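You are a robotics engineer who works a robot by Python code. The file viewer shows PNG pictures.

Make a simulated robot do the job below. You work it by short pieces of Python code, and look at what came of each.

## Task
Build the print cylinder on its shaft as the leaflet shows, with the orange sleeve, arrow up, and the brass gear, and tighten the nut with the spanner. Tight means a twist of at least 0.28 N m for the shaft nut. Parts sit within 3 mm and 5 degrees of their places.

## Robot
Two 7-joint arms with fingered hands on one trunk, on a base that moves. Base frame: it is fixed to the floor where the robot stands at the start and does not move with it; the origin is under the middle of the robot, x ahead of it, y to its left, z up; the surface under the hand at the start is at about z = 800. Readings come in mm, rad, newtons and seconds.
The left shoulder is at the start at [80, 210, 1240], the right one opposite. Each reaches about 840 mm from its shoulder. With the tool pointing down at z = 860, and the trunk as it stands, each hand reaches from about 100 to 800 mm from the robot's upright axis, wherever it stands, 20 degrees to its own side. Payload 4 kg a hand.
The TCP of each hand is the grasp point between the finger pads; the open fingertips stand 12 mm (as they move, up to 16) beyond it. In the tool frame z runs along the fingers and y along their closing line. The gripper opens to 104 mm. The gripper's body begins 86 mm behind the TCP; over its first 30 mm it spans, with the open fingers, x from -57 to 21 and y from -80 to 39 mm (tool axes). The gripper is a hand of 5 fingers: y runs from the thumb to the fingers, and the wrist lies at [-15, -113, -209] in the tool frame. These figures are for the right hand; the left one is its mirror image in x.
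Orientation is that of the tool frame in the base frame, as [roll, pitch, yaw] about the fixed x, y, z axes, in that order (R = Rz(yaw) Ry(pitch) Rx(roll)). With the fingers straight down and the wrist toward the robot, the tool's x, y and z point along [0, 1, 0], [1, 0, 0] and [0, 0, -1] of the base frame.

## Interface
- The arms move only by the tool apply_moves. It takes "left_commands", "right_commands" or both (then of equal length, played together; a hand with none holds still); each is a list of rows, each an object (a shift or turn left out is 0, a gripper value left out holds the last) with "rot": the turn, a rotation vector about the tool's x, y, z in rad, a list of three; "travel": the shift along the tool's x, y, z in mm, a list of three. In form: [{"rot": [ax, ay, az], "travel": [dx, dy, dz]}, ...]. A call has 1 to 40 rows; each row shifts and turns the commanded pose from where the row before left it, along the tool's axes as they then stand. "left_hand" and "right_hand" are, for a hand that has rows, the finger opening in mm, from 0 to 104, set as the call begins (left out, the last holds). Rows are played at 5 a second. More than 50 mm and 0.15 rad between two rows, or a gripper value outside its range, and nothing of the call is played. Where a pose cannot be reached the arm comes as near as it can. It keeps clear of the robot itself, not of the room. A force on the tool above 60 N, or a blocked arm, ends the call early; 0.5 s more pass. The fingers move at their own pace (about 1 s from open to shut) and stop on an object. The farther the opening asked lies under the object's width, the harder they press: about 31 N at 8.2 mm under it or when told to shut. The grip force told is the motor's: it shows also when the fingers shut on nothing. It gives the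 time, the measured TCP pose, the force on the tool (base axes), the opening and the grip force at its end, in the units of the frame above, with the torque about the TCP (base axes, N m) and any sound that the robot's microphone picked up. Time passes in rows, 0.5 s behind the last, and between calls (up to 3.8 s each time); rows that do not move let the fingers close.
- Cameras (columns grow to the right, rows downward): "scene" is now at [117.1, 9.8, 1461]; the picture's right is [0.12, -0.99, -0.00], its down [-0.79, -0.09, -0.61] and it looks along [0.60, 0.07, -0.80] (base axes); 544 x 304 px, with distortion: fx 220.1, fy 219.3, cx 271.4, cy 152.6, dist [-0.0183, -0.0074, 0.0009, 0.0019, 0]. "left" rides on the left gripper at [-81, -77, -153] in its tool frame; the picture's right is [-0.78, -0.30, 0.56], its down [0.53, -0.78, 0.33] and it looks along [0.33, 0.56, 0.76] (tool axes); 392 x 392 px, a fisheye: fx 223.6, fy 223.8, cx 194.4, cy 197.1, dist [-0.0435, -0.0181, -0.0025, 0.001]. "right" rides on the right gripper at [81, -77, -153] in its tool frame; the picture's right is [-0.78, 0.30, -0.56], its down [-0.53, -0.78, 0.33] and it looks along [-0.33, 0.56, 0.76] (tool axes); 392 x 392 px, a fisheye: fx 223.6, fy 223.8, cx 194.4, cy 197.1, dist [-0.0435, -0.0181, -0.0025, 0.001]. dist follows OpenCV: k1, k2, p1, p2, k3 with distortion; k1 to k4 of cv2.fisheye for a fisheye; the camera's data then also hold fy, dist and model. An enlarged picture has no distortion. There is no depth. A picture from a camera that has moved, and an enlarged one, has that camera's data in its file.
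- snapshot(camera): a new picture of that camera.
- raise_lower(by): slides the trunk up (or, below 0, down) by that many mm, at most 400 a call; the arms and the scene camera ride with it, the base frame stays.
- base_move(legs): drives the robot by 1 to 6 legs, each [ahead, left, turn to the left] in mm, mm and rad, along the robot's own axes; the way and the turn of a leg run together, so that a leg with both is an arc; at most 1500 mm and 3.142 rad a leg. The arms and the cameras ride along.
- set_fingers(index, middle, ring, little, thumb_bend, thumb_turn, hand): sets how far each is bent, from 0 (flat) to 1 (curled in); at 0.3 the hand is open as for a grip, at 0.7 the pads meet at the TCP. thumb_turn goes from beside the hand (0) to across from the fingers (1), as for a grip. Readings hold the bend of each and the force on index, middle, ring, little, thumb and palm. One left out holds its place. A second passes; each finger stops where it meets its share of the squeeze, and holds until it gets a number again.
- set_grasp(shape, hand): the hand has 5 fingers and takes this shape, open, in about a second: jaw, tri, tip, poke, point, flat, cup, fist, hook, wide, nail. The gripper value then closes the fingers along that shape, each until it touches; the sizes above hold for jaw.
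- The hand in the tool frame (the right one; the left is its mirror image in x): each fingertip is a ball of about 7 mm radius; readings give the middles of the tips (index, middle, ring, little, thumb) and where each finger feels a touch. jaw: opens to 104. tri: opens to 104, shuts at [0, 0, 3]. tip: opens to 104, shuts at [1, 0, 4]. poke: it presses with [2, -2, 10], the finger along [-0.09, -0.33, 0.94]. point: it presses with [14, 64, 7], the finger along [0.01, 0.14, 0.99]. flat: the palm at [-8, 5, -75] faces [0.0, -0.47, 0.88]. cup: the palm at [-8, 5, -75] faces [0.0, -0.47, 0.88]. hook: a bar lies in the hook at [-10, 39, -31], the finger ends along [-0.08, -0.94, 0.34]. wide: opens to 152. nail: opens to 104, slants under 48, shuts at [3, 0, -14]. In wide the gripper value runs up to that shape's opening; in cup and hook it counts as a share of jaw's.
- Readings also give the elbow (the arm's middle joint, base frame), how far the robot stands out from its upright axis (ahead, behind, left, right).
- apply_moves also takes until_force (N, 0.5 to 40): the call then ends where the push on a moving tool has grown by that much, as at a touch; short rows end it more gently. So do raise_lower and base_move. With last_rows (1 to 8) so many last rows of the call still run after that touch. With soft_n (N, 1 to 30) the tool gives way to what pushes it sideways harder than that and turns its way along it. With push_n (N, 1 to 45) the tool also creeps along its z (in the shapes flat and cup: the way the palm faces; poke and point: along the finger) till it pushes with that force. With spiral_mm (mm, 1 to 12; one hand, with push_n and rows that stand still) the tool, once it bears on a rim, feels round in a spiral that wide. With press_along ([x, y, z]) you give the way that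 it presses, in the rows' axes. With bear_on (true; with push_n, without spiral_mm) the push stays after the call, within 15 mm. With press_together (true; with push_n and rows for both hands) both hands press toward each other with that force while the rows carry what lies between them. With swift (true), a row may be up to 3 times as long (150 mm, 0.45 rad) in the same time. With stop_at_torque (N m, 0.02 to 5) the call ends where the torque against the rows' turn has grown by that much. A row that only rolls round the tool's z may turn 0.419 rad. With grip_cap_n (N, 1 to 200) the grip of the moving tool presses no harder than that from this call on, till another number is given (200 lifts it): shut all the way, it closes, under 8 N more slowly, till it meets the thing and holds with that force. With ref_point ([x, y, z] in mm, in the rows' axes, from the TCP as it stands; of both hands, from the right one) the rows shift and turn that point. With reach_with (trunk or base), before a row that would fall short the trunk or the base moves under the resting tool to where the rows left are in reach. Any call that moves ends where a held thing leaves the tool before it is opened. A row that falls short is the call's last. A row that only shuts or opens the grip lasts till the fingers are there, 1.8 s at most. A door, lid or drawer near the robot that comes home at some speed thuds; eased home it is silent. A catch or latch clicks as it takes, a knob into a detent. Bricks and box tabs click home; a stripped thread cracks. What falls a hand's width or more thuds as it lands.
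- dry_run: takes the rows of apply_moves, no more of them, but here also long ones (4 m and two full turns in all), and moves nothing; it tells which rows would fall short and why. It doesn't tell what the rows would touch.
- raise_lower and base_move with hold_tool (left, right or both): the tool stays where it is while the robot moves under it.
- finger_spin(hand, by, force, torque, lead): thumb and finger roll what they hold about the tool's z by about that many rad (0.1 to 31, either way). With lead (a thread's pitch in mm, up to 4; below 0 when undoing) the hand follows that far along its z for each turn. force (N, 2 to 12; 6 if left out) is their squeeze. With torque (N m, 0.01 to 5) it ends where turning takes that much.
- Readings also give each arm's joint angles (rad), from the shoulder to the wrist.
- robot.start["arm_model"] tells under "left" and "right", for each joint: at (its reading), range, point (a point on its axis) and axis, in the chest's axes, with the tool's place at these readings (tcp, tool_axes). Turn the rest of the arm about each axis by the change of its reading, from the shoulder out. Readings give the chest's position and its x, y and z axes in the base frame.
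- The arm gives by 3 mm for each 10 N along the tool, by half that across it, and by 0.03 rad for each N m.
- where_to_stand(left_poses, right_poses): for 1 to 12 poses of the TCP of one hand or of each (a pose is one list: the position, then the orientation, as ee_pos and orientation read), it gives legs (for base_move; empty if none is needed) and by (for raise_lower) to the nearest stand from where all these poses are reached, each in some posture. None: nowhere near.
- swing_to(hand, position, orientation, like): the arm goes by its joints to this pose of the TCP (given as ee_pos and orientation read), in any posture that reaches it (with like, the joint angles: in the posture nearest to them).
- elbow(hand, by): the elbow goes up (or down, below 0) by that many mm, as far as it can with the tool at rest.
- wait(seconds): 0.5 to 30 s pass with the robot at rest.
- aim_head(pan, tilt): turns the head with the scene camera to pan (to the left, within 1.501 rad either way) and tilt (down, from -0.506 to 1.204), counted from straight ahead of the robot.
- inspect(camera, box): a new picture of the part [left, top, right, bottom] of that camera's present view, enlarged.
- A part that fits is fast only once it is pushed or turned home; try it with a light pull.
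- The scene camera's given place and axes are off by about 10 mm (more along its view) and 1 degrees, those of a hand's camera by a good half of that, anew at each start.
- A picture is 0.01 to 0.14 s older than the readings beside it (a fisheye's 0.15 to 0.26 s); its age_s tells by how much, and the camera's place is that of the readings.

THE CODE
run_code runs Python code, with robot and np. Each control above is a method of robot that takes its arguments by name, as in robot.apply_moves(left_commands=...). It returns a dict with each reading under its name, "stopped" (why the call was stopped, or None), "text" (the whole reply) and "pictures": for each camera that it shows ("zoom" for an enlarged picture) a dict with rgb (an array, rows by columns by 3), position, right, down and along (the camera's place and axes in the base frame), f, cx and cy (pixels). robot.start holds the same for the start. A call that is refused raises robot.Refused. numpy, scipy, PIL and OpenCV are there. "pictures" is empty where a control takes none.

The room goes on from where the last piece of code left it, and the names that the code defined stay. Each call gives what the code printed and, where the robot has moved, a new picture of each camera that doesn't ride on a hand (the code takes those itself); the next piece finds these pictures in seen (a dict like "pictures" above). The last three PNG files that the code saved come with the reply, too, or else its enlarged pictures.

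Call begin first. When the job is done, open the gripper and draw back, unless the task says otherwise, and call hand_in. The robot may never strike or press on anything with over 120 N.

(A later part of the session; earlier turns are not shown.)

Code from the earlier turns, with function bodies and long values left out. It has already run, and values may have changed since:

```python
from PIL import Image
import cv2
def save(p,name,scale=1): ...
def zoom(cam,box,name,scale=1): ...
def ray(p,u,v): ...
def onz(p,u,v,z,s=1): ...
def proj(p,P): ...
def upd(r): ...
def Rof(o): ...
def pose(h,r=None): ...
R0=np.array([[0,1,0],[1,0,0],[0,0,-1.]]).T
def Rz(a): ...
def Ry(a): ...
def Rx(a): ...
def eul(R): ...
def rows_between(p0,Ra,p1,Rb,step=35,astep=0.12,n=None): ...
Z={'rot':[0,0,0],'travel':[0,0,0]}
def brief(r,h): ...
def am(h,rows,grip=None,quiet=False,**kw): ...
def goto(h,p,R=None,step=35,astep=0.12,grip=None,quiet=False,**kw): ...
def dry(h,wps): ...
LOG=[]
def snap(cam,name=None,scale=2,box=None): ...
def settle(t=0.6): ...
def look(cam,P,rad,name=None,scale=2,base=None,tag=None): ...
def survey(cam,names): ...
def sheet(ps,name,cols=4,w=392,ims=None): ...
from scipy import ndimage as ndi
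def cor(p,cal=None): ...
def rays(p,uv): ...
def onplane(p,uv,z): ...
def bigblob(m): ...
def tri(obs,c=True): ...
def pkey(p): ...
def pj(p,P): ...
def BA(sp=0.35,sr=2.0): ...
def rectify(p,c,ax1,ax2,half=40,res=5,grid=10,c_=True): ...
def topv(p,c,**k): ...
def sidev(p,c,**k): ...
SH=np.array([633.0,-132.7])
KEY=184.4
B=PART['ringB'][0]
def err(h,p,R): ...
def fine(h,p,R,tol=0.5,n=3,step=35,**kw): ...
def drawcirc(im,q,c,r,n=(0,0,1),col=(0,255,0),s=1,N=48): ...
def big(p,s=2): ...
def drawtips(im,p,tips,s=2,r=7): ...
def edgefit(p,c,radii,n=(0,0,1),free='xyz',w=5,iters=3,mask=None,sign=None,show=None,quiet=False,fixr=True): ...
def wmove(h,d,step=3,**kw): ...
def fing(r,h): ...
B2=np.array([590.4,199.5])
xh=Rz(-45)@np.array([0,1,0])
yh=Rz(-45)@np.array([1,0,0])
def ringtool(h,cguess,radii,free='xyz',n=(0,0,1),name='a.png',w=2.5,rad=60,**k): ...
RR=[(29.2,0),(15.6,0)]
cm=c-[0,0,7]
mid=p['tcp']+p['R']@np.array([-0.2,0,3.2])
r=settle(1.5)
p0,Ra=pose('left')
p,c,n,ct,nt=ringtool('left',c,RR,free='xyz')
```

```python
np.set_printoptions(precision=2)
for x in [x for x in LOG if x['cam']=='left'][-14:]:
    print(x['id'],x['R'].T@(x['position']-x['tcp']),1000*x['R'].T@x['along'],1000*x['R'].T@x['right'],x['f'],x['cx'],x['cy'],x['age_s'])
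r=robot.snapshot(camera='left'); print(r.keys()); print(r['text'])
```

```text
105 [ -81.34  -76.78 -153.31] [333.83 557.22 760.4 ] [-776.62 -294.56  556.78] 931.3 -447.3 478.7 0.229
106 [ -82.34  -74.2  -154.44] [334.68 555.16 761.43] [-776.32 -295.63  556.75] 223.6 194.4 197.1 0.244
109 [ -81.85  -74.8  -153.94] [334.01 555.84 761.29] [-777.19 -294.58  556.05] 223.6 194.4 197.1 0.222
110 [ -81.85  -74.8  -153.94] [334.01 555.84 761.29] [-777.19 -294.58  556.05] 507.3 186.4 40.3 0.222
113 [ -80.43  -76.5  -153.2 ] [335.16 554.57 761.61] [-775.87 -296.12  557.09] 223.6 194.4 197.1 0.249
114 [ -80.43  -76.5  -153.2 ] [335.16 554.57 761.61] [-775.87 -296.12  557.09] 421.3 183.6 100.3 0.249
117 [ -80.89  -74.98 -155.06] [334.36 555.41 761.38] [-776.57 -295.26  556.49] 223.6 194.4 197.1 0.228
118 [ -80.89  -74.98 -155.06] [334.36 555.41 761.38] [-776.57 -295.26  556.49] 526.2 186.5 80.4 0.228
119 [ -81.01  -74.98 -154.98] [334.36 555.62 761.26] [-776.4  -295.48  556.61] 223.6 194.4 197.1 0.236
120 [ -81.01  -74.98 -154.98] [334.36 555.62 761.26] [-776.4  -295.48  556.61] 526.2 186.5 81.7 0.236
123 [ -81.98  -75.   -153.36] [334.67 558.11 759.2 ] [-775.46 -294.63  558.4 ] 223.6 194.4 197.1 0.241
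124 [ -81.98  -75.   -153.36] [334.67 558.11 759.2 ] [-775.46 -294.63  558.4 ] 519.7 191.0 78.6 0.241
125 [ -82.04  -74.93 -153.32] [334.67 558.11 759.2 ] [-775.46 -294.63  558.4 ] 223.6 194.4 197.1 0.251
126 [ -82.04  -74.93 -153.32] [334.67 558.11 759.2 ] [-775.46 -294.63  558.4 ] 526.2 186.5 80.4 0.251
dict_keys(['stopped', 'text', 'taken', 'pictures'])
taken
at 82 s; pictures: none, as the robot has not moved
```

```python
for h in ('left','right'):
    M=np.array([x['R'].T@(x['position']-x['tcp']) for x in LOG if x['cam']==h and 'dist' in x]); print(h,M.mean(0),M.std(0))
ct=np.array([-4.3,0,-2.3]); Rq=Rz(3.1)@R0@Ry(-35.2)
p0,Ra=pose('left')
r=goto('left',[p0[0],p0[1]-10,1020],Ra,step=20)
r=goto('left',np.r_[SH,1030]-Rq@ct,Rq,step=25,astep=0.08)
r=fine('left',np.r_[SH,1008]-Rq@ct,Rq,step=8); fing(r,'left')
p,c,n,ct2,nt=ringtool('left',[*SH,1008],RR)
p2=look('scene',[*SH,990],80,'b.png',2)
```

```text
left [ -81.31  -75.59 -153.75] [0.92 0.88 0.69]
right [  81.56  -76.93 -152.86] [1.04 0.45 1.06]
left t 84.3 pos [592.8 191.3 993.6] ori [179.9  35.4  44.7] F [0.3, -0.6, 0.3] T [0.01, -0.02, 0.0] gap 18.8 grip 0.1 stopped: stopped in row 10 (left hand): the held thing left the tool; the commanded pose is now the measured one
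    left joints allow a turn about the tool's z of: [0.524, -2.269] | heard: thud | stopped in row 10 (left hand): the held thing left the tool; the commanded pose is now the measured one
left t 88.5 pos [ 632.6 -129.4 1023.9] ori [180.   35.1  93. ] F [-0.4, -0.2, -0.3] T [0.03, -0.01, -0.01] gap 0.1 grip 13.5 stopped: None
    left joints allow a turn about the tool's z of: [0.524, -1.222]
left t 93.1 pos [ 631.2 -130.5 1006.1] ori [180.   35.3  92.9] F [-0.7, 0.3, 0.1] T [0.0, 0.03, 0.03] gap 0.1 grip 13.5 stopped: None
    left joints allow a turn about the tool's z of: [0.524, -1.222]
   err [ 1.68 -0.02 -2.46] [0.09 0.03 0.2 ] tries 2
   tips [[-2.1, 3.3, 3.8], [9.2, -2.0, -59.3], [25.2, -4.0, -66.2], [37.1, -5.2, -69.3], [1.6, -5.1, 2.5]] ff [0.0, 0.0, 0.0, 0.0, 0.1, 0.1] bend [0.7, 1.0, 1.0, 1.0, 0.7, 1.0]
fit c [ 632.56 -132.54 1010.38] n [0. 0.] r [29.2 15.6] inliers 33 / 67
  in tool: top centre [-3.81  1.17 -2.43] normal [-0.58  0.   -0.82] tcp [ 631.3 -130.9 1006.2]
at 94 s; pictures: scene, a.png, b.png
```

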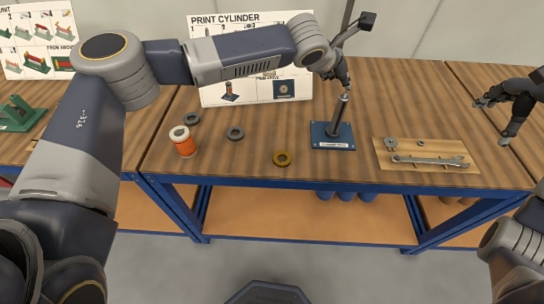

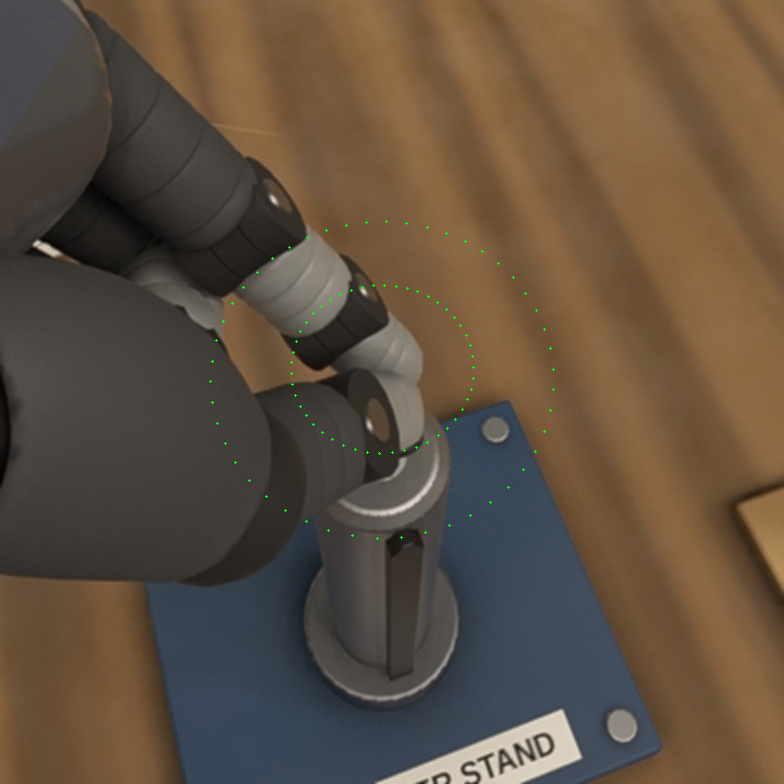

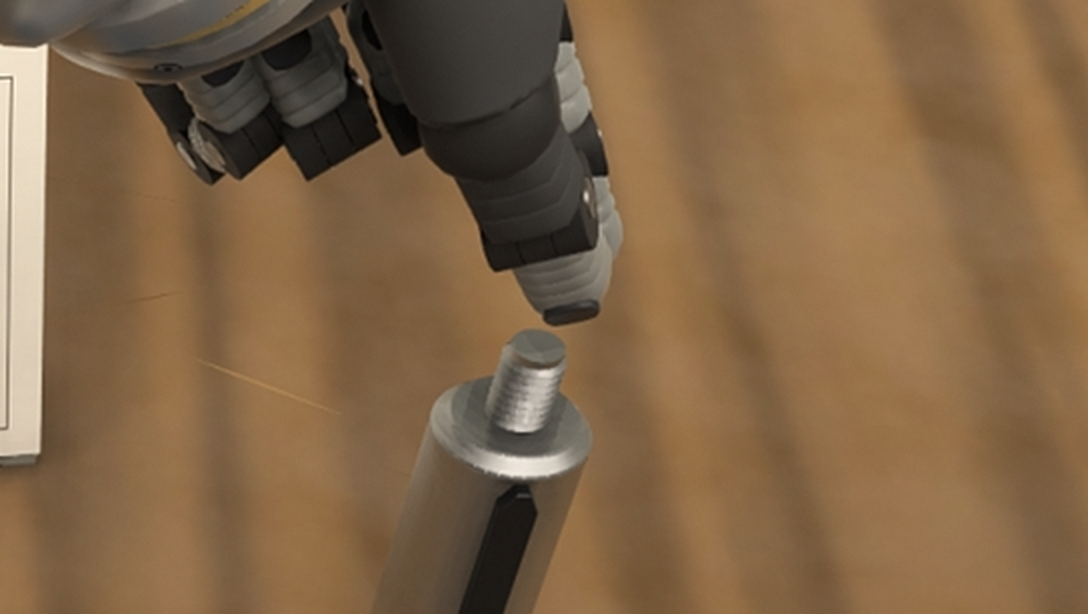

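```python
class Stop(Exception): pass
def am(h,rows,grip=None,quiet=False,ok=False,**kw):
    a={h+'_commands':rows}
    if grip is not None: a[h+'_hand']=grip
    r=upd(robot.apply_moves(**a,**kw))
    if not quiet or r['stopped']: brief(r,h)
    if r['stopped'] and not ok and not (('until_force' in kw or 'stop_at_torque' in kw) and 'left the tool' not in r['stopped']): raise Stop(r['stopped'])
    return r
def brief(r,h):
    p,R=pose(h,r)
    print(h,'t',r['time_s'],'pos',p,'ori',np.round(np.degrees(r[h+'_orientation']),1),'F',r.get(h+'_mean force',r[h+'_ft_force']),'T',r[h+'_wrist_torque'],'gap',r[h+'_finger_gap'],'grip',r[h+'_finger_force'])
    known=('time_s','left_','right_','trunk travel','robot x','stands out','chest','head pan','left joints allow','right joints allow')
    ex=[l for l in r['text'].split('\n') if l.strip() and not l.startswith(known)]
    if ex: print('   >>',' | '.join(ex))
r=wmove('left',[0,20,40],20)
r=goto('left',[560,230,1000],Rz(-10)@R0,grip=90)
r=upd(robot.set_grasp(shape='tri',hand='left'))
settle(); p=look('left',[*B,815],70,'a.png')
p2=snap('scene','b.png',2,[150,100,310,190])
```

```text
left t 94.5 pos [ 629.8 -112.2 1046.5] ori [180.   35.5  93. ] F [0.1, 0.6, -0.9] T [0.0, 0.02, 0.01] gap 0.1 grip 14.5
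left t 97.3 pos [561.6 231.6 997.7] ori [180.    0.1  80.3] F [-0.3, -0.4, -0.1] T [0.0, 0.0, 0.02] gap 89.2 grip 0.1
at 99 s; pictures: scene, a.png, b.png
```

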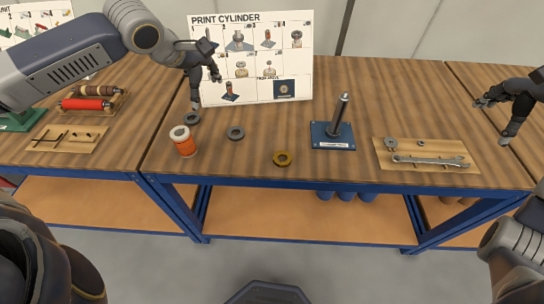

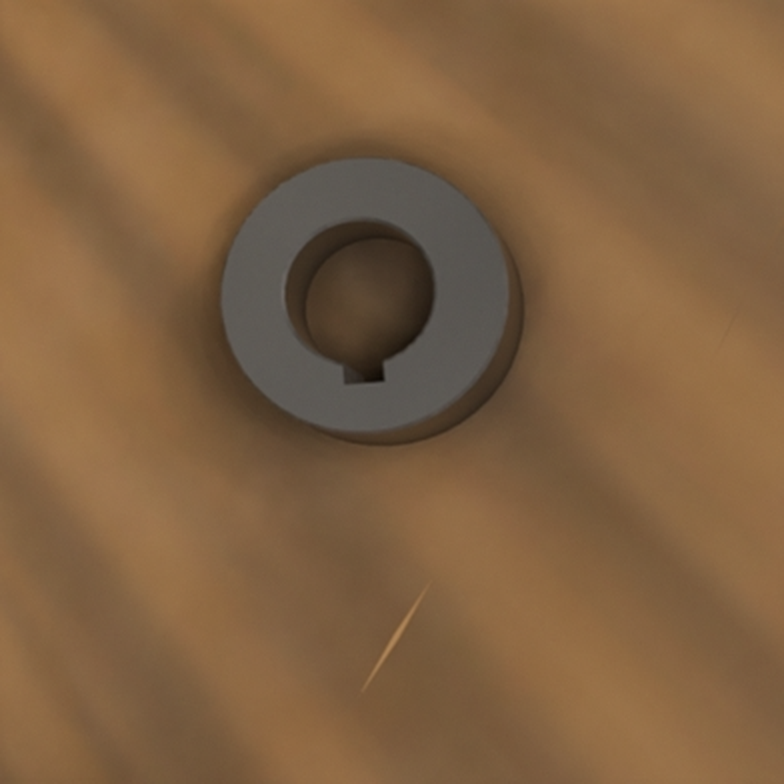

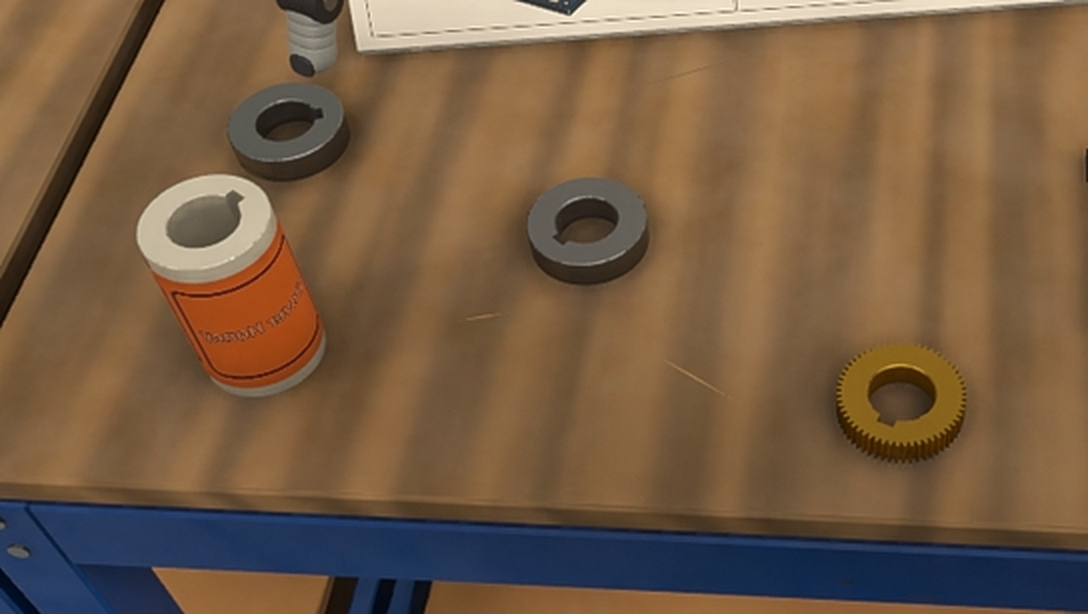

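```python
def keyang(p,c,n=(0,0,1),r0=16.8,r1=18.3,guess=None):
    """direction of the keyway: angular run whose colour differs from the face"""
    q=cor(p); n=np.array(n,float); a=np.cross([0,1,0],n); a/=np.linalg.norm(a); b=np.cross(n,a)
    t=np.radians(np.arange(0,360,0.5)); D=np.cos(t)[:,None]*a+np.sin(t)[:,None]*b
    def ringv(ra,rb):
        P=c+D[:,None,:]*np.linspace(ra,rb,5)[None,:,None]; uv=pj(q,P.reshape(-1,3)).reshape(len(t),5,2).astype(np.float32)
        return cv2.remap(q['rgb'].astype(np.float32),uv[...,0],uv[...,1],cv2.INTER_LINEAR).mean(1)
    v=ringv(r0,r1); g=np.linalg.norm(np.roll(v,-1,0)-np.roll(v,1,0),axis=1); g=ndi.gaussian_filter1d(g,1,mode='wrap')
    best=(0,0,0)
    for hw in range(23,31):
        s=np.sqrt(np.roll(g,hw)*np.roll(g,-hw))
        if guess is not None: s=s*(np.abs((np.degrees(t)-guess+180)%360-180)<20)
        j=s.argmax()
        if s[j]>best[0]: best=(s[j],j*0.5,hw)
    print('  keyway at',best[1],'width deg',best[2],'score',round(float(best[0]),1)); return best[1]
p=[x for x in LOG if x['cam']=='left'][-1]
g=onplane(cor(p),[183,147],817)[0]
c,n,rr=edgefit(p,g,RR,free='xyz',w=4); ka=keyang(p,c)
B=c[:2].copy()
Rp=Rz(-40)@R0
gp=np.array([0,0,3.5])
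r=goto('left',np.r_[B,900],Rp,grip=78)
r=fine('left',np.r_[B,832]-Rp@gp,Rp,n=1,step=20); fing(r,'left')
p,c,n,ct,nt=ringtool('left',c,RR); ka=keyang(p,c)
p2=look('scene',[*B,850],100,'b.png',2)
```

```text
fit c [597.02 184.96 816.  ] n [0. 0.] r [29.2 15.6] inliers 143 / 178
  keyway at 145.0 width deg 27 score 29.5
left t 101.0 pos [598.3 183.9 901.7] ori [-179.9   -0.3   49.7] F [0.6, -0.2, 0.7] T [0.0, -0.02, 0.0] gap 76.2 grip 0.1
left t 103.3 pos [597.7 183.8 834.6] ori [179.9   0.2  50.1] F [0.2, 0.4, 0.8] T [-0.04, 0.0, 0.03] gap 76.2 grip 0.2
   err [-0.68  1.16  0.9 ] [ 0.19 -0.04 -0.13] tries 0
   tips [[-8.8, 46.4, 4.2], [9.1, 45.9, 3.7], [23.9, -6.6, -54.4], [35.6, -7.9, -61.8], [0.0, -47.3, 2.5]] ff [0.1, 0.0, 0.1, 0.0, 0.0, 0.0] bend [0.4, 0.4, 0.95, 0.96, 0.42, 0.99]
fit c [595.3  186.72 818.16] n [0. 0.] r [29.2 15.6] inliers 92 / 177
  in tool: top centre [ 0.57 -3.63 16.53] normal [-0.  0. -1.] tcp [597.7 184.  834.7]
  keyway at 144.5 width deg 27 score 17.2
at 104 s; pictures: scene, a.png, b.png
```

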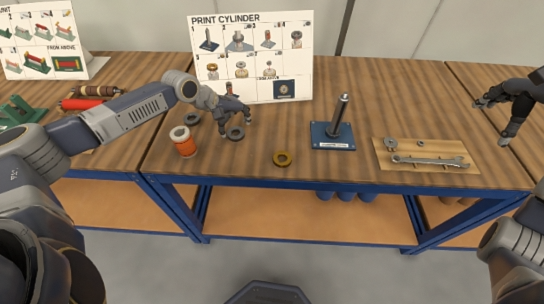

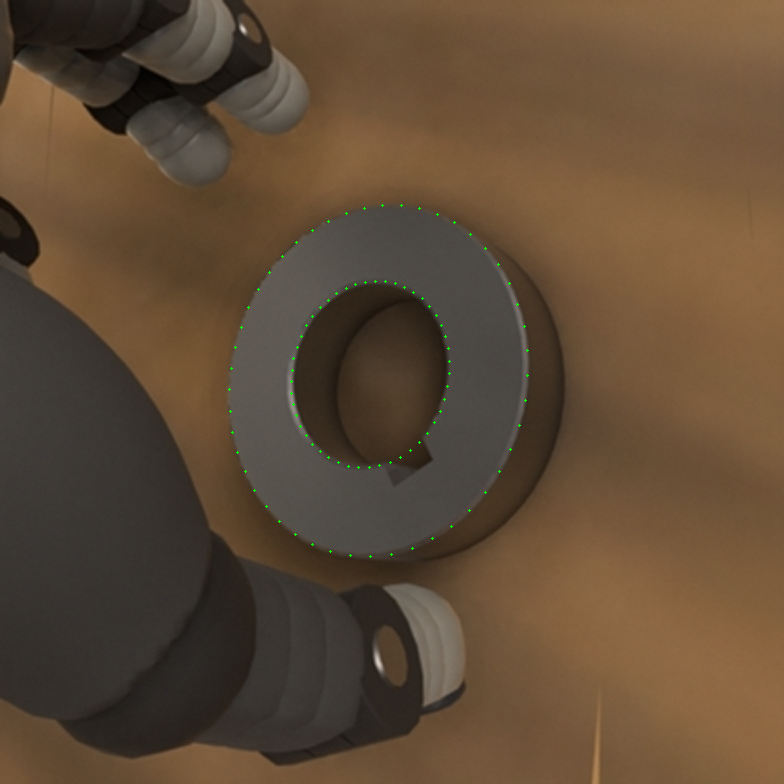

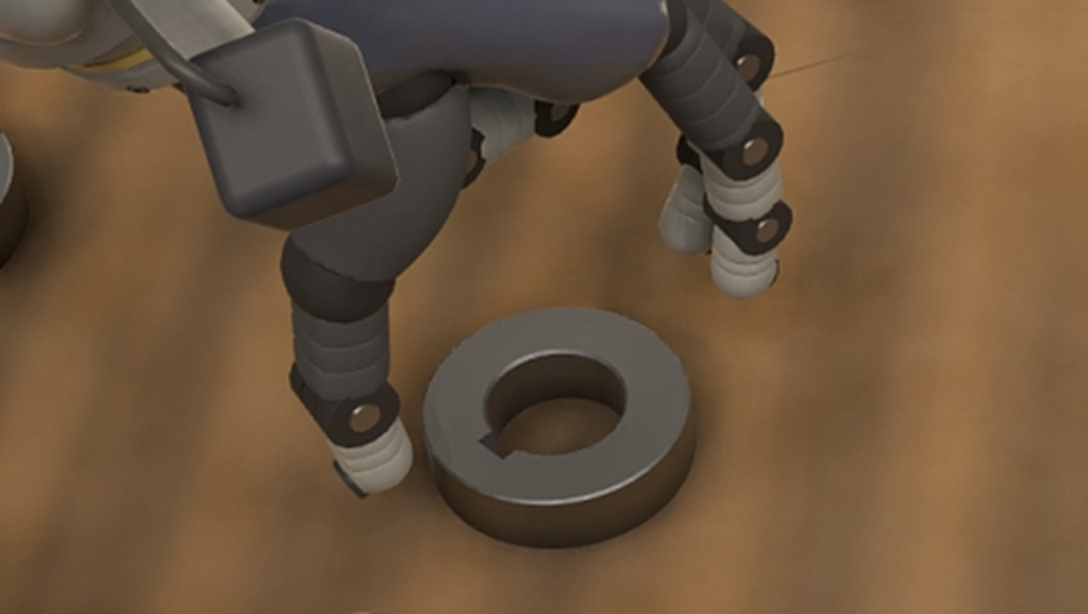

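```python
def tmove(h,d,step=3,rot=(0,0,0),**kw):
    n=max(1,int(np.ceil(np.linalg.norm(d)/step)),int(np.ceil(np.linalg.norm(rot)/0.1)))
    return am(h,[{'rot':[x/n for x in rot],'travel':[float(x)/n for x in d]}]*n,**kw)
r=tmove('left',[0.7,-2.8,15],5)
r=tmove('left',[0,0,14],1.5,until_force=2.5); fing(r,'left')
r=tmove('left',[0,0,-0.8])
r=am('left',[Z]*3,grip=64)
r=am('left',[Z]*8,grip=0,grip_cap_n=26); fing(r,'left'); print(r.get('left_touch'))
p,c,n,ct,nt=ringtool('left',c,RR); pg=p
r=tmove('left',[0,0,-8],3); fing(r,'left')
for i in range(3):
    r=am('left',[{'rot':[0,0,0],'travel':[0,0,s*12]} for s in (-1,1)]*6,quiet=True); r=settle(2); brief(r,'left'); fing(r,'left'); print(r.get('left_touch'))
    p0,Ra=pose('left'); p,c,n,ct,nt=ringtool('left',p0+Ra@ct,RR)
p2=look('scene',[*B,830],80,'b.png',2)
```

```text
left t 105.0 pos [595.3 187.1 819.5] ori [179.9   0.1  50.1] F [-0.6, 0.2, 0.5] T [-0.01, 0.03, 0.0] gap 76.2 grip 0.1
left t 107.2 pos [596.5 186.6 811.1] ori [179.7   0.2  50.2] F [-0.4, 1.2, 0.5] T [-0.03, -0.07, 0.04] gap 76.4 grip 0.0
   >> stopped in row 8 (left hand): the force on the tool changed by as much as was asked; the commanded pose now lies on the row's line, as far along as the tool got
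   tips [[-8.8, 46.4, 4.2], [8.3, 46.1, 4.4], [23.9, -6.6, -54.4], [35.6, -7.9, -61.8], [0.0, -47.3, 2.5]] ff [0.1, 1.4, 0.0, 0.0, 0.0, 0.0] bend [0.4, 0.4, 0.95, 0.96, 0.42, 0.99]
left t 107.7 pos [596.2 186.8 812.5] ori [179.9   0.2  50.2] F [-0.4, -0.4, 0.9] T [0.0, -0.01, 0.04] gap 76.7 grip 0.1
left t 109.0 pos [596.6 186.8 812.7] ori [179.9   0.2  50.2] F [-0.1, 0.07, 0.09] T [0.04, 0.03, 0.0] gap 65.4 grip 0.2
left t 111.5 pos [596.6 186.6 812.7] ori [179.9   0.2  50.2] F [0.24, -0.22, 0.03] T [-0.05, 0.01, -0.01] gap 45.4 grip 26.2
   tips [[-9.1, 32.9, 4.4], [9.1, 31.0, 4.8], [24.0, -5.1, -65.2], [37.5, -5.4, -70.0], [0.3, -34.8, 3.5]] ff [13.1, 12.1, 0.0, 0.1, 25.2, 0.0] bend [0.51, 0.52, 1.0, 1.0, 0.55, 1.0]
[[-8.0, 27.7, 3.4], [7.7, 27.5, 4.0], None, None, [0.3, -30.2, 3.0]]
fit c [595.87 186.8  817.97] n [0. 0.] r [29.2 15.6] inliers 98 / 151
  in tool: top centre [-0.33 -0.68 -5.27] normal [-0.  0. -1.] tcp [596.6 186.6 812.7]
left t 113.0 pos [595.4 187.1 820.5] ori [180.    0.2  50.2] F [0.6, 0.6, -2.2] T [0.01, -0.03, -0.01] gap 45.5 grip 25.8
   tips [[-9.1, 32.9, 4.4], [9.1, 31.0, 4.8], [24.0, -5.1, -65.2], [37.5, -5.4, -70.0], [0.3, -34.8, 3.5]] ff [12.8, 11.9, 0.0, 0.0, 25.3, 0.0] bend [0.51, 0.52, 1.0, 1.0, 0.55, 1.0]
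left t 117.7 pos [594.9 185.3 821.5] ori [180.    0.2  50.2] F [0.19, -0.01, -2.42] T [-0.05, -0.01, -0.04] gap 44.1 grip 26.3
   tips [[-9.1, 31.3, 3.3], [8.1, 31.3, 4.9], [25.4, -4.0, -66.1], [37.5, -5.4, -70.0], [0.3, -34.8, 3.5]] ff [13.4, 13.6, 0.0, 0.0, 25.5, 0.1] bend [0.51, 0.51, 1.0, 1.0, 0.55, 1.0]
[[-8.1, 27.4, 3.9], [7.9, 27.4, 4.8], None, None, [-0.3, -29.8, 2.8]]
fit c [593.7  184.37 825.95] n [0. 0.] r [29.2 15.6] inliers 86 / 149
  in tool: top centre [-1.5  -0.33 -4.44] normal [-0.  0. -1.] tcp [594.9 185.3 821.5]
left t 123.0 pos [595.2 186.3 821.1] ori [180.    0.2  50.2] F [-0.07, -0.07, -2.3] T [0.03, -0.02, 0.0] gap 44.5 grip 26.4
   tips [[-8.9, 30.6, 4.0], [8.1, 31.3, 4.9], [25.4, -4.0, -66.1], [37.5, -5.4, -70.0], [0.0, -35.6, 2.7]] ff [13.2, 13.1, 0.1, 0.0, 25.1, 0.0] bend [0.51, 0.51, 1.0, 1.0, 0.55, 1.0]
[[-7.8, 28.2, 3.9], [7.3, 27.3, 4.2], None, None, [0.2, -30.2, 3.3]]
fit c [594.86 185.85 826.41] n [0. 0.] r [29.2 15.6] inliers 94 / 152
  in tool: top centre [-0.58  0.03 -5.3 ] normal [-0.  0. -1.] tcp [595.2 186.3 821.1]
left t 128.4 pos [596.8 186.9 821.3] ori [180.    0.2  50.2] F [-0.02, -0.08, -2.52] T [0.0, -0.02, 0.02] gap 44.7 grip 26.8
   tips [[-8.7, 31.8, 4.2], [9.4, 30.6, 3.9], [25.4, -4.0, -66.1], [37.5, -5.4, -70.0], [0.7, -34.9, 2.3]] ff [12.7, 12.8, 0.1, 0.0, 25.0, 0.0] bend [0.51, 0.52, 1.0, 1.0, 0.55, 1.0]
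[[-7.8, 28.5, 4.2], [8.0, 27.3, 4.5], None, None, [0.5, -30.3, 3.0]]
fit c [595.93 187.12 825.64] n [0. 0.] r [29.2 15.6] inliers 90 / 148
  in tool: top centre [-0.4  -0.81 -4.34] normal [-0.  0. -1.] tcp [596.8 186.9 821.3]
at 129 s; pictures: scene, a.png, b.png
```

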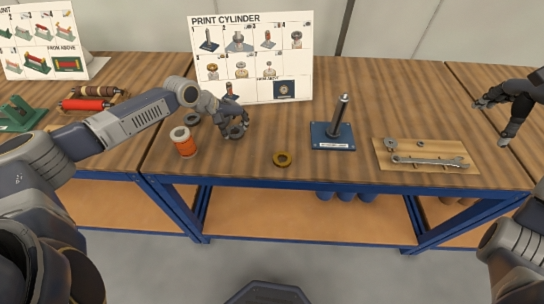

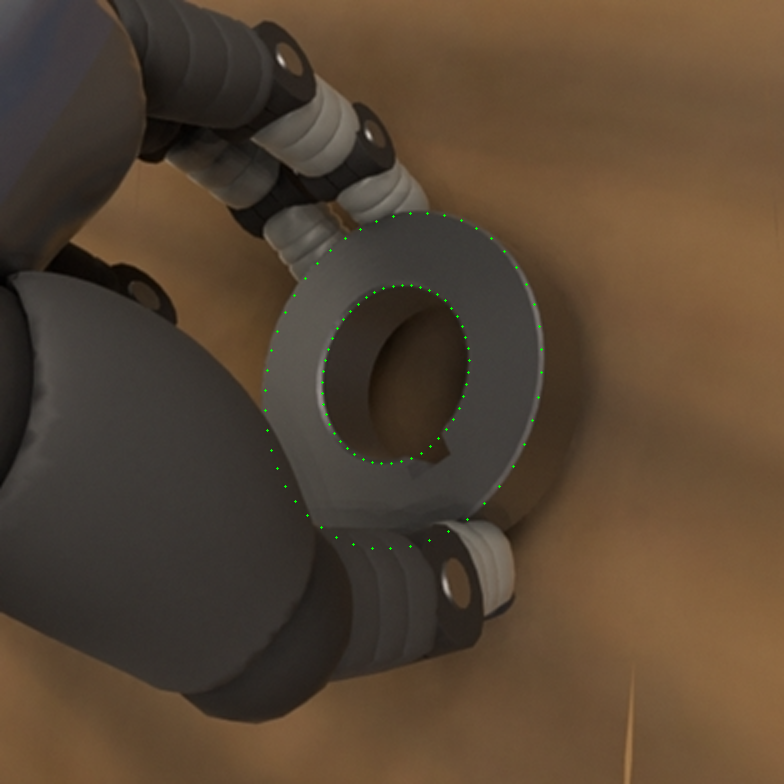

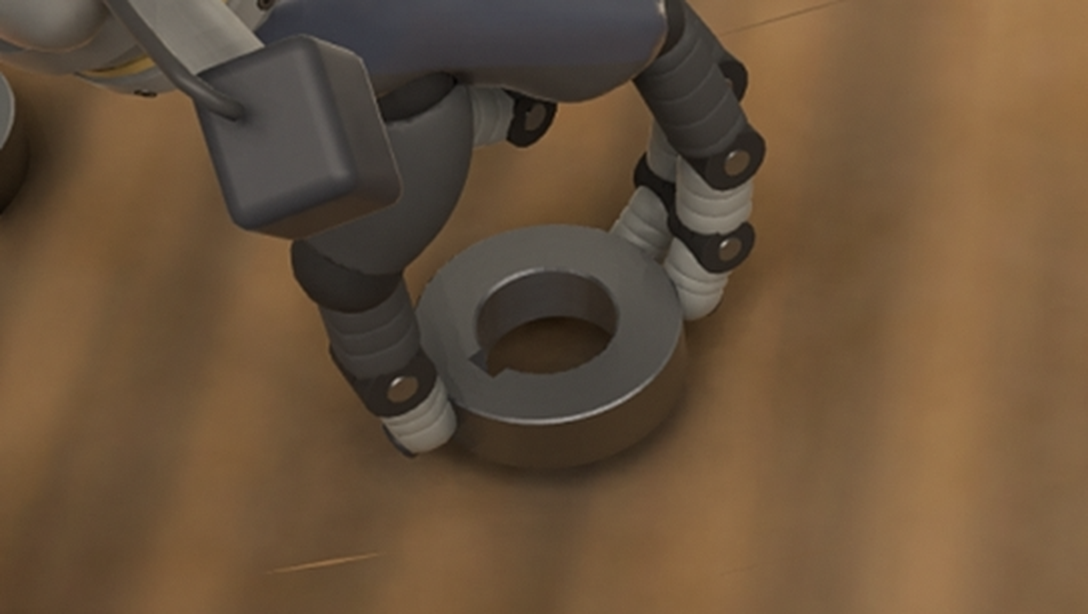

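```python
ka=keyang(p,c)
ct=np.array([-0.6,-0.4,-4.8]); Rq=Rz(-39.8+KEY-144.7)@R0
r=goto('left',[615,20,840],Rq,step=14,astep=0.06); fing(r,'left')
r=goto('left',[615,10,1015],Rq,step=10); fing(r,'left')
p0,Ra=pose('left'); p,c,n,ct2,nt=ringtool('left',p0+Ra@ct,RR)
r=goto('left',np.r_[SH,1020]-Rq@ct,Rq,step=12)
r=fine('left',np.r_[SH,1006]-Rq@ct,Rq,step=5,n=1); fing(r,'left')
p0,Ra=pose('left'); p,c,n,ct2,nt=ringtool('left',p0+Ra@ct,RR); ka=keyang(p,c)
p2=look('scene',[*SH,990],80,'b.png',2)
```

```text
keyway at 144.0 width deg 27 score 9.3
left t 132.0 pos [612.8  17.6 838.9] ori [-179.7    0.    89.5] F [-0.2, 0.5, -2.7] T [0.0, 0.02, 0.0] gap 44.7 grip 25.7
   tips [[-8.7, 31.8, 4.2], [9.4, 30.6, 3.9], [25.4, -4.0, -66.1], [37.5, -5.4, -70.0], [0.0, -35.0, 3.2]] ff [12.9, 12.4, 0.0, 0.0, 24.9, 0.0] bend [0.51, 0.52, 1.0, 1.0, 0.55, 1.0]
left t 136.4 pos [ 615.9   12.  1013.6] ori [-179.9   -0.1   89.8] F [-0.6, -0.4, -1.9] T [-0.02, -0.01, 0.01] gap 44.3 grip 26.3
   tips [[-9.5, 31.0, 4.4], [9.4, 30.6, 3.9], [25.4, -4.0, -66.1], [37.5, -5.4, -70.0], [0.0, -35.0, 3.2]] ff [12.6, 13.0, 0.0, 0.0, 25.0, 0.0] bend [0.51, 0.52, 1.0, 1.0, 0.55, 1.0]
fit c [ 615.59   11.74 1017.76] n [0. 0.] r [29.2 15.6] inliers 103 / 149
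  in tool: top centre [-0.26 -0.22 -4.36] normal [ 0. -0. -1.] tcp [ 615.8   12.  1013.4]
left t 139.9 pos [ 633.8 -132.2 1016.2] ori [179.9  -0.2  89.8] F [0.7, 0.0, -1.7] T [0.02, -0.03, 0.02] gap 44.3 grip 26.3
left t 142.7 pos [ 634.7 -133.2 1001.2] ori [-180.    -0.3   89.8] F [0.3, -0.8, -1.9] T [-0.01, 0.0, 0.02] gap 44.1 grip 26.3
   err [-1.3  1.1  0. ] [-0.34 -0.03  0.12] tries 0
   tips [[-9.2, 31.5, 3.9], [8.3, 31.4, 4.1], [25.4, -4.0, -66.1], [37.5, -5.4, -70.0], [1.5, -34.9, 2.6]] ff [13.1, 13.7, 0.0, 0.1, 25.1, 0.0] bend [0.51, 0.51, 1.0, 1.0, 0.55, 1.0]
fit c [ 634.35 -133.79 1005.03] n [0. 0.] r [29.2 15.6] inliers 87 / 143
  in tool: top centre [-1.07 -0.45 -3.74] normal [ 0.01 -0.   -1.  ] tcp [ 634.8 -132.7 1001.3]
  keyway at 183.5 width deg 28 score 15.0
at 143 s; pictures: scene, a.png, b.png
```

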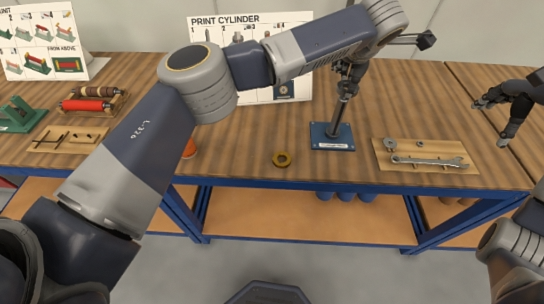

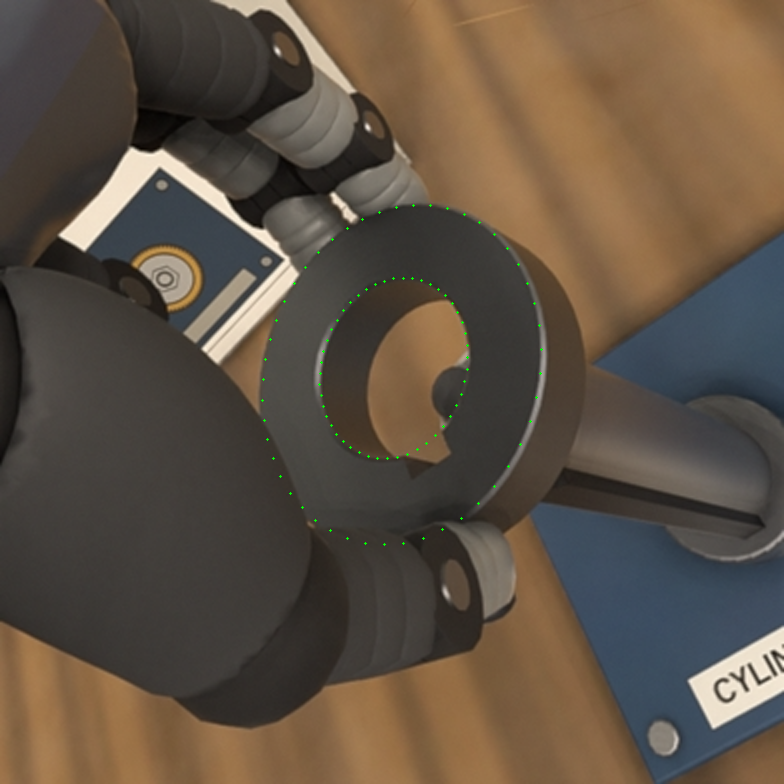

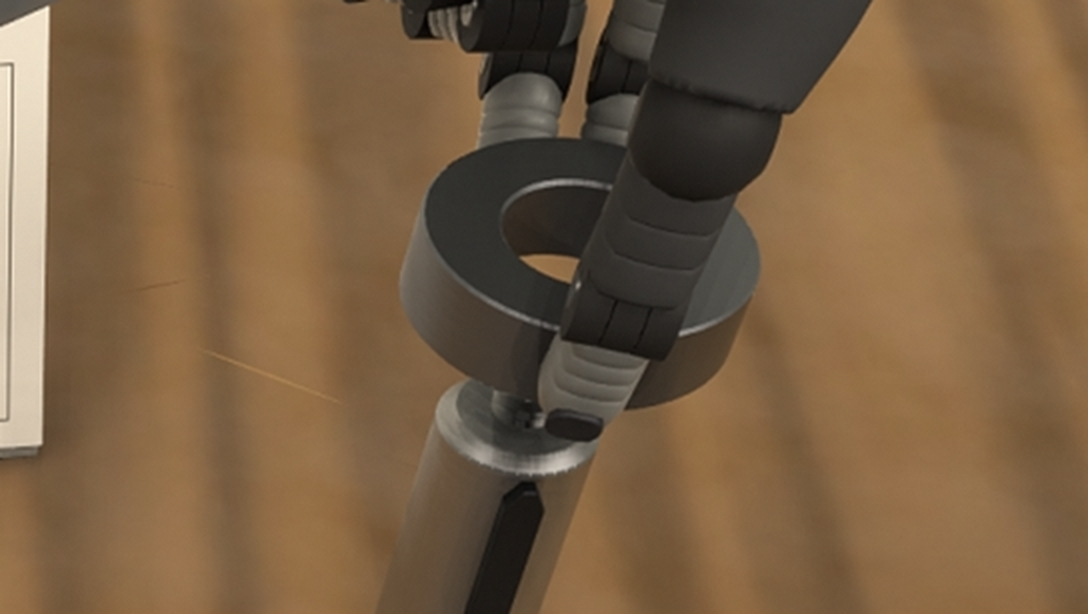

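```python
r=wmove('left',[-1.2,1.0,-17],3,until_force=3)
p0,Ra=pose('left'); p,c,n,ct2,nt=ringtool('left',p0+Ra@ct,RR,rad=45); ka=keyang(p,c)
cs,_,_=edgefit(p,[*SH,983.5],[(4.9,0)],free='xyr',w=2.5)
v=big(p); q=cor(p); drawcirc(v,q,c,29.2,s=2); drawcirc(v,q,c,15.6,s=2); drawcirc(v,q,cs,4.9,s=2,col=(255,0,0),N=20); drawcirc(v,q,[*cs[:2],967.5],12,s=2,col=(255,0,0)); Image.fromarray(v).save('a.png')
print('ring - stud',c-cs)
p2=look('scene',[*SH,975],60,'b.png',2)
```

```text
left t 144.8 pos [ 632.  -131.2  982.7] ori [-180.    -0.3   89.8] F [0.0, 0.6, -2.3] T [-0.01, -0.02, -0.01] gap 44.1 grip 25.8
fit c [ 630.81 -132.47  986.69] n [0. 0.] r [29.2 15.6] inliers 86 / 151
  in tool: top centre [-0.96 -0.98 -3.79] normal [ 0.01 -0.   -1.  ] tcp [ 631.8 -131.5  982.9]
  keyway at 186.0 width deg 27 score 9.3
fit c [ 631.97 -133.49  983.5 ] n [0. 0.] r [6.02] inliers 44 / 67
ring - stud [-1.15  1.01  3.19]
at 145 s; pictures: scene, a.png, b.png
```

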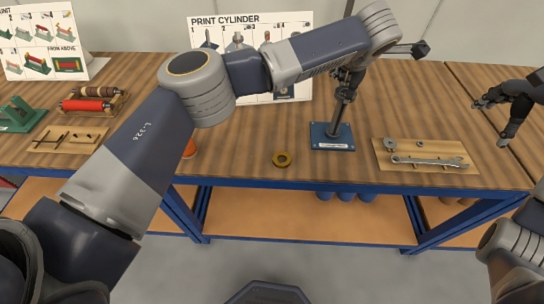

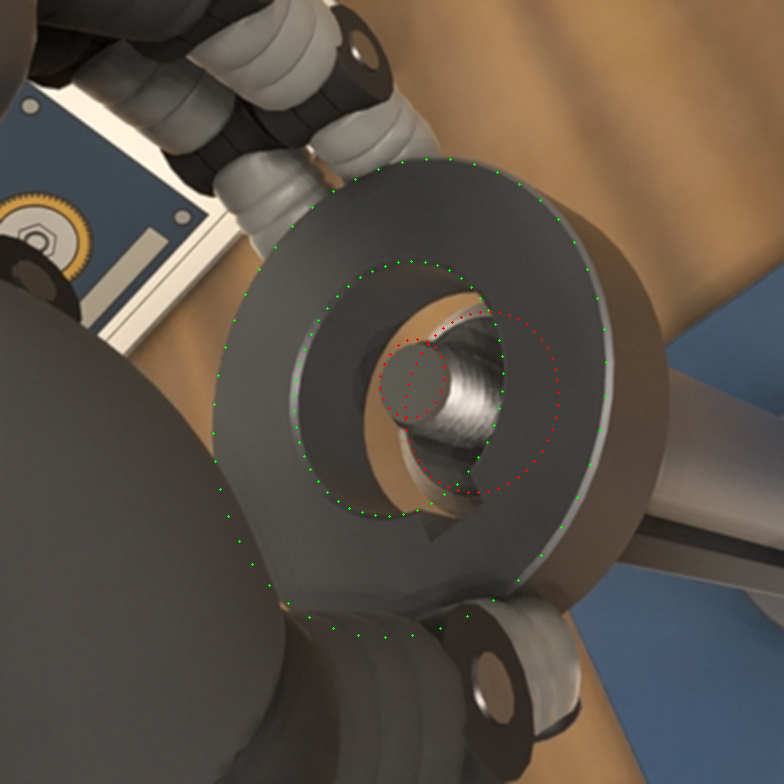

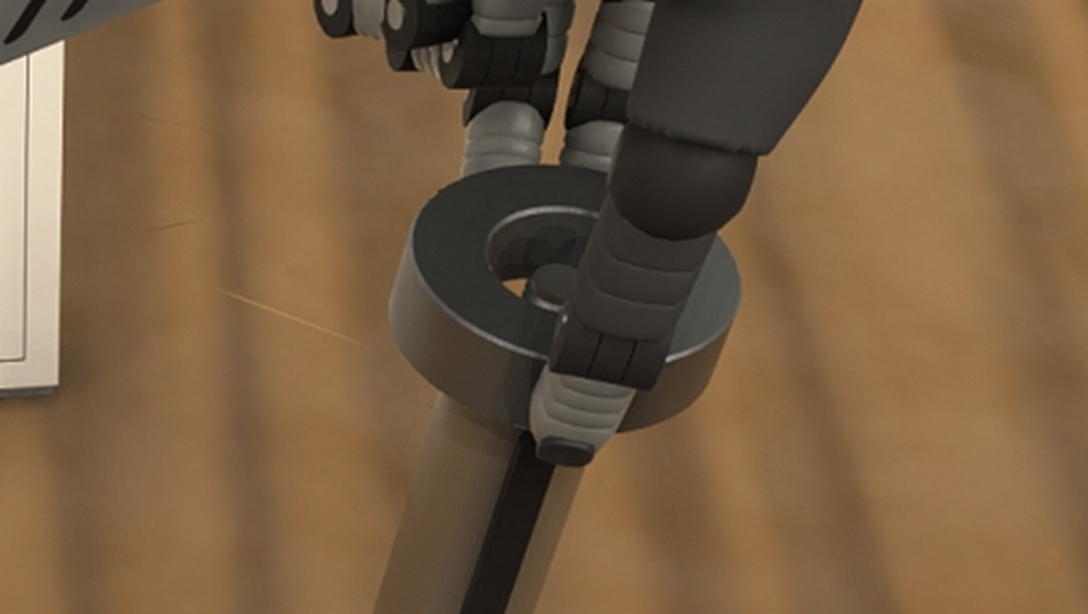

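```python
r=wmove('left',[1.3,-0.7,0])
for i in range(5):
    r=wmove('left',[0,0,-5],1.0,until_force=4)
    s=r['stopped']; r=settle(0.6); brief(r,'left')
    if s: break
fing(r,'left')
p0,Ra=pose('left'); p,c,n,ct2,nt=ringtool('left',p0+Ra@ct,RR,rad=45)
p2=look('scene',[*SH,965],60,'b.png',2)
```

```text
left t 145.9 pos [ 633.8 -133.4  984.5] ori [-180.    -0.3   89.8] F [0.0, 0.1, -2.2] T [0.07, 0.01, -0.04] gap 44.4 grip 25.7
left t 147.3 pos [ 633.3 -134.2  979.4] ori [-180.    -0.3   89.8] F [-0.8, -0.4, -3.1] T [-0.02, -0.03, 0.0] gap 44.3 grip 26.2
left t 147.9 pos [ 633.2 -134.2  979.4] ori [-180.    -0.3   89.8] F [0.14, 0.43, -2.61] T [0.0, 0.0, 0.02] gap 44.3 grip 25.8
left t 149.4 pos [ 634.2 -133.2  974.3] ori [-180.    -0.3   89.8] F [0.1, 0.6, -1.6] T [0.03, 0.03, 0.01] gap 44.3 grip 25.9
left t 150.0 pos [ 634.1 -133.2  974.2] ori [-180.    -0.3   89.8] F [0.72, 0.58, -1.56] T [0.01, 0.0, 0.01] gap 44.4 grip 25.9
left t 151.4 pos [ 634.6 -131.6  970.3] ori [-180.    -0.3   89.8] F [0.2, 1.2, -2.5] T [-0.02, -0.01, -0.04] gap 44.4 grip 26.4
left t 152.0 pos [ 634.6 -131.7  970.3] ori [-180.    -0.3   89.8] F [-0.57, 1.31, -2.29] T [-0.01, -0.03, 0.01] gap 44.4 grip 26.5
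left t 153.3 pos [ 634.5 -133.   964.6] ori [-180.    -0.3   89.8] F [-0.3, 1.8, -2.1] T [-0.02, 0.0, -0.01] gap 44.4 grip 26.0
left t 153.9 pos [ 634.5 -133.   964.6] ori [-180.    -0.3   89.8] F [-0.48, 1.58, -1.8] T [0.03, 0.01, 0.03] gap 44.4 grip 25.7
left t 155.4 pos [ 634.2 -132.5  959.1] ori [-180.    -0.3   89.8] F [-0.4, 2.3, -1.6] T [0.01, -0.01, -0.02] gap 44.4 grip 25.7
left t 156.0 pos [ 634.2 -132.4  959. ] ori [-180.    -0.3   89.8] F [-0.34, 1.79, -1.85] T [0.01, 0.04, -0.01] gap 44.7 grip 26.0
   tips [[-7.5, 30.9, 4.2], [8.8, 31.3, 4.5], [25.4, -4.0, -66.1], [37.5, -5.4, -70.0], [-0.7, -35.4, 3.8]] ff [13.2, 13.1, 0.0, 0.1, 25.2, 0.0] bend [0.51, 0.52, 1.0, 1.0, 0.55, 1.0]
fit c [ 633.55 -131.91  963.46] n [0. 0.] r [29.2 15.6] inliers 66 / 117
  in tool: top centre [ 0.62 -0.66 -4.45] normal [ 0.01 -0.   -1.  ] tcp [ 634.2 -132.5  959. ]
at 157 s; pictures: scene, a.png, b.png
```

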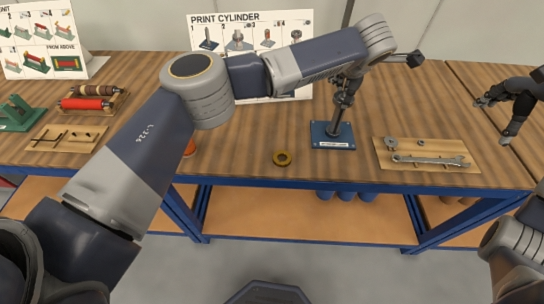

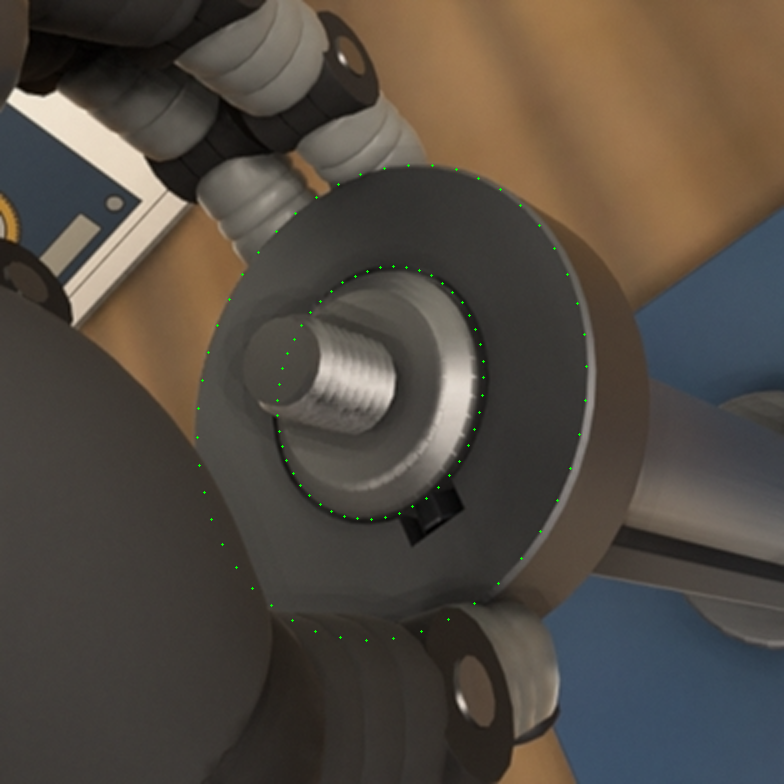

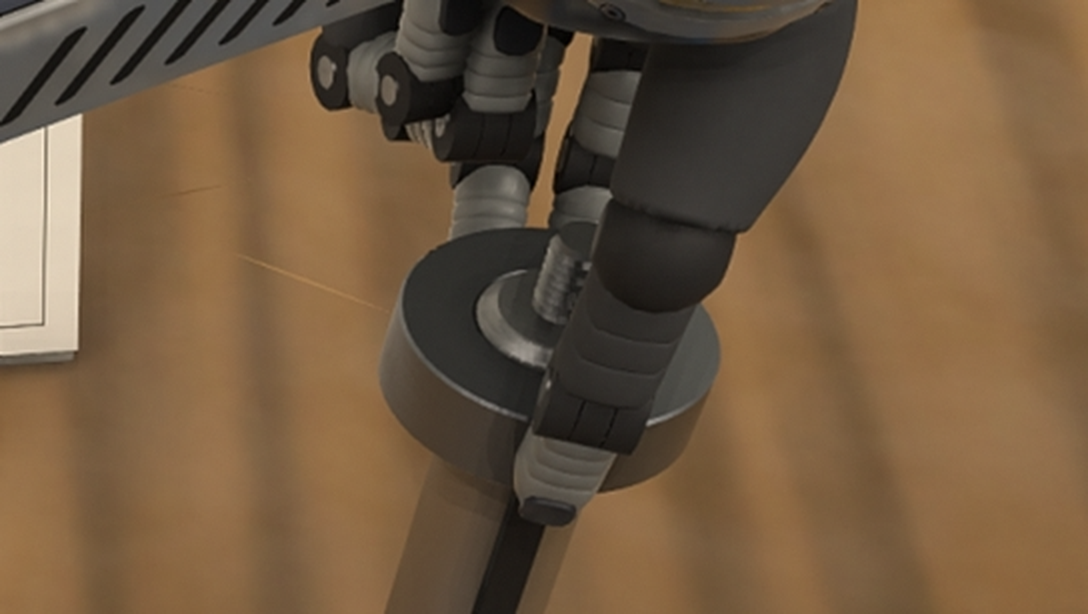

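```python
r=wmove('left',[0,0.5,0])
r=wmove('left',[0,0,-36],2,until_force=4); r=settle(); brief(r,'left'); fing(r,'left')
p0,Ra=pose('left'); p=look('left',[*SH,950],80,'a.png')
p2=look('scene',[*SH,960],90,'b.png',2)
r=goto('right',[540,-380,1000],Rz(45)@R0)
settle(); p3=look('right',[*SH,960],110,'c.png')
```

```text
left t 156.8 pos [ 634.2 -132.5  959. ] ori [-180.    -0.3   89.8] F [-0.8, 2.3, -2.3] T [0.02, 0.01, -0.03] gap 44.7 grip 26.1
left t 160.7 pos [ 634.8 -132.3  923.6] ori [-180.    -0.3   89.8] F [-0.8, 1.6, -2.5] T [-0.01, 0.02, 0.01] gap 44.3 grip 25.8
left t 161.3 pos [ 634.8 -132.2  923.6] ori [-180.    -0.3   89.8] F [-0.31, 1.16, -1.64] T [-0.03, 0.0, -0.02] gap 44.3 grip 26.2
   tips [[-9.2, 31.4, 3.9], [8.8, 31.3, 4.5], [25.4, -4.0, -66.1], [37.5, -5.4, -70.0], [-0.6, -34.5, 3.1]] ff [12.5, 13.3, 0.0, 0.0, 25.9, 0.0] bend [0.52, 0.52, 1.0, 1.0, 0.55, 1.0]
right t 163.7 pos [ 541.7 -377.3 1000.5] ori [-179.9    0.   134.7] F [-0.3, -0.5, -0.2] T [-0.02, -0.02, -0.01] gap 98.7 grip 0.0
at 164 s; pictures: scene, a.png, b.png, c.png
```

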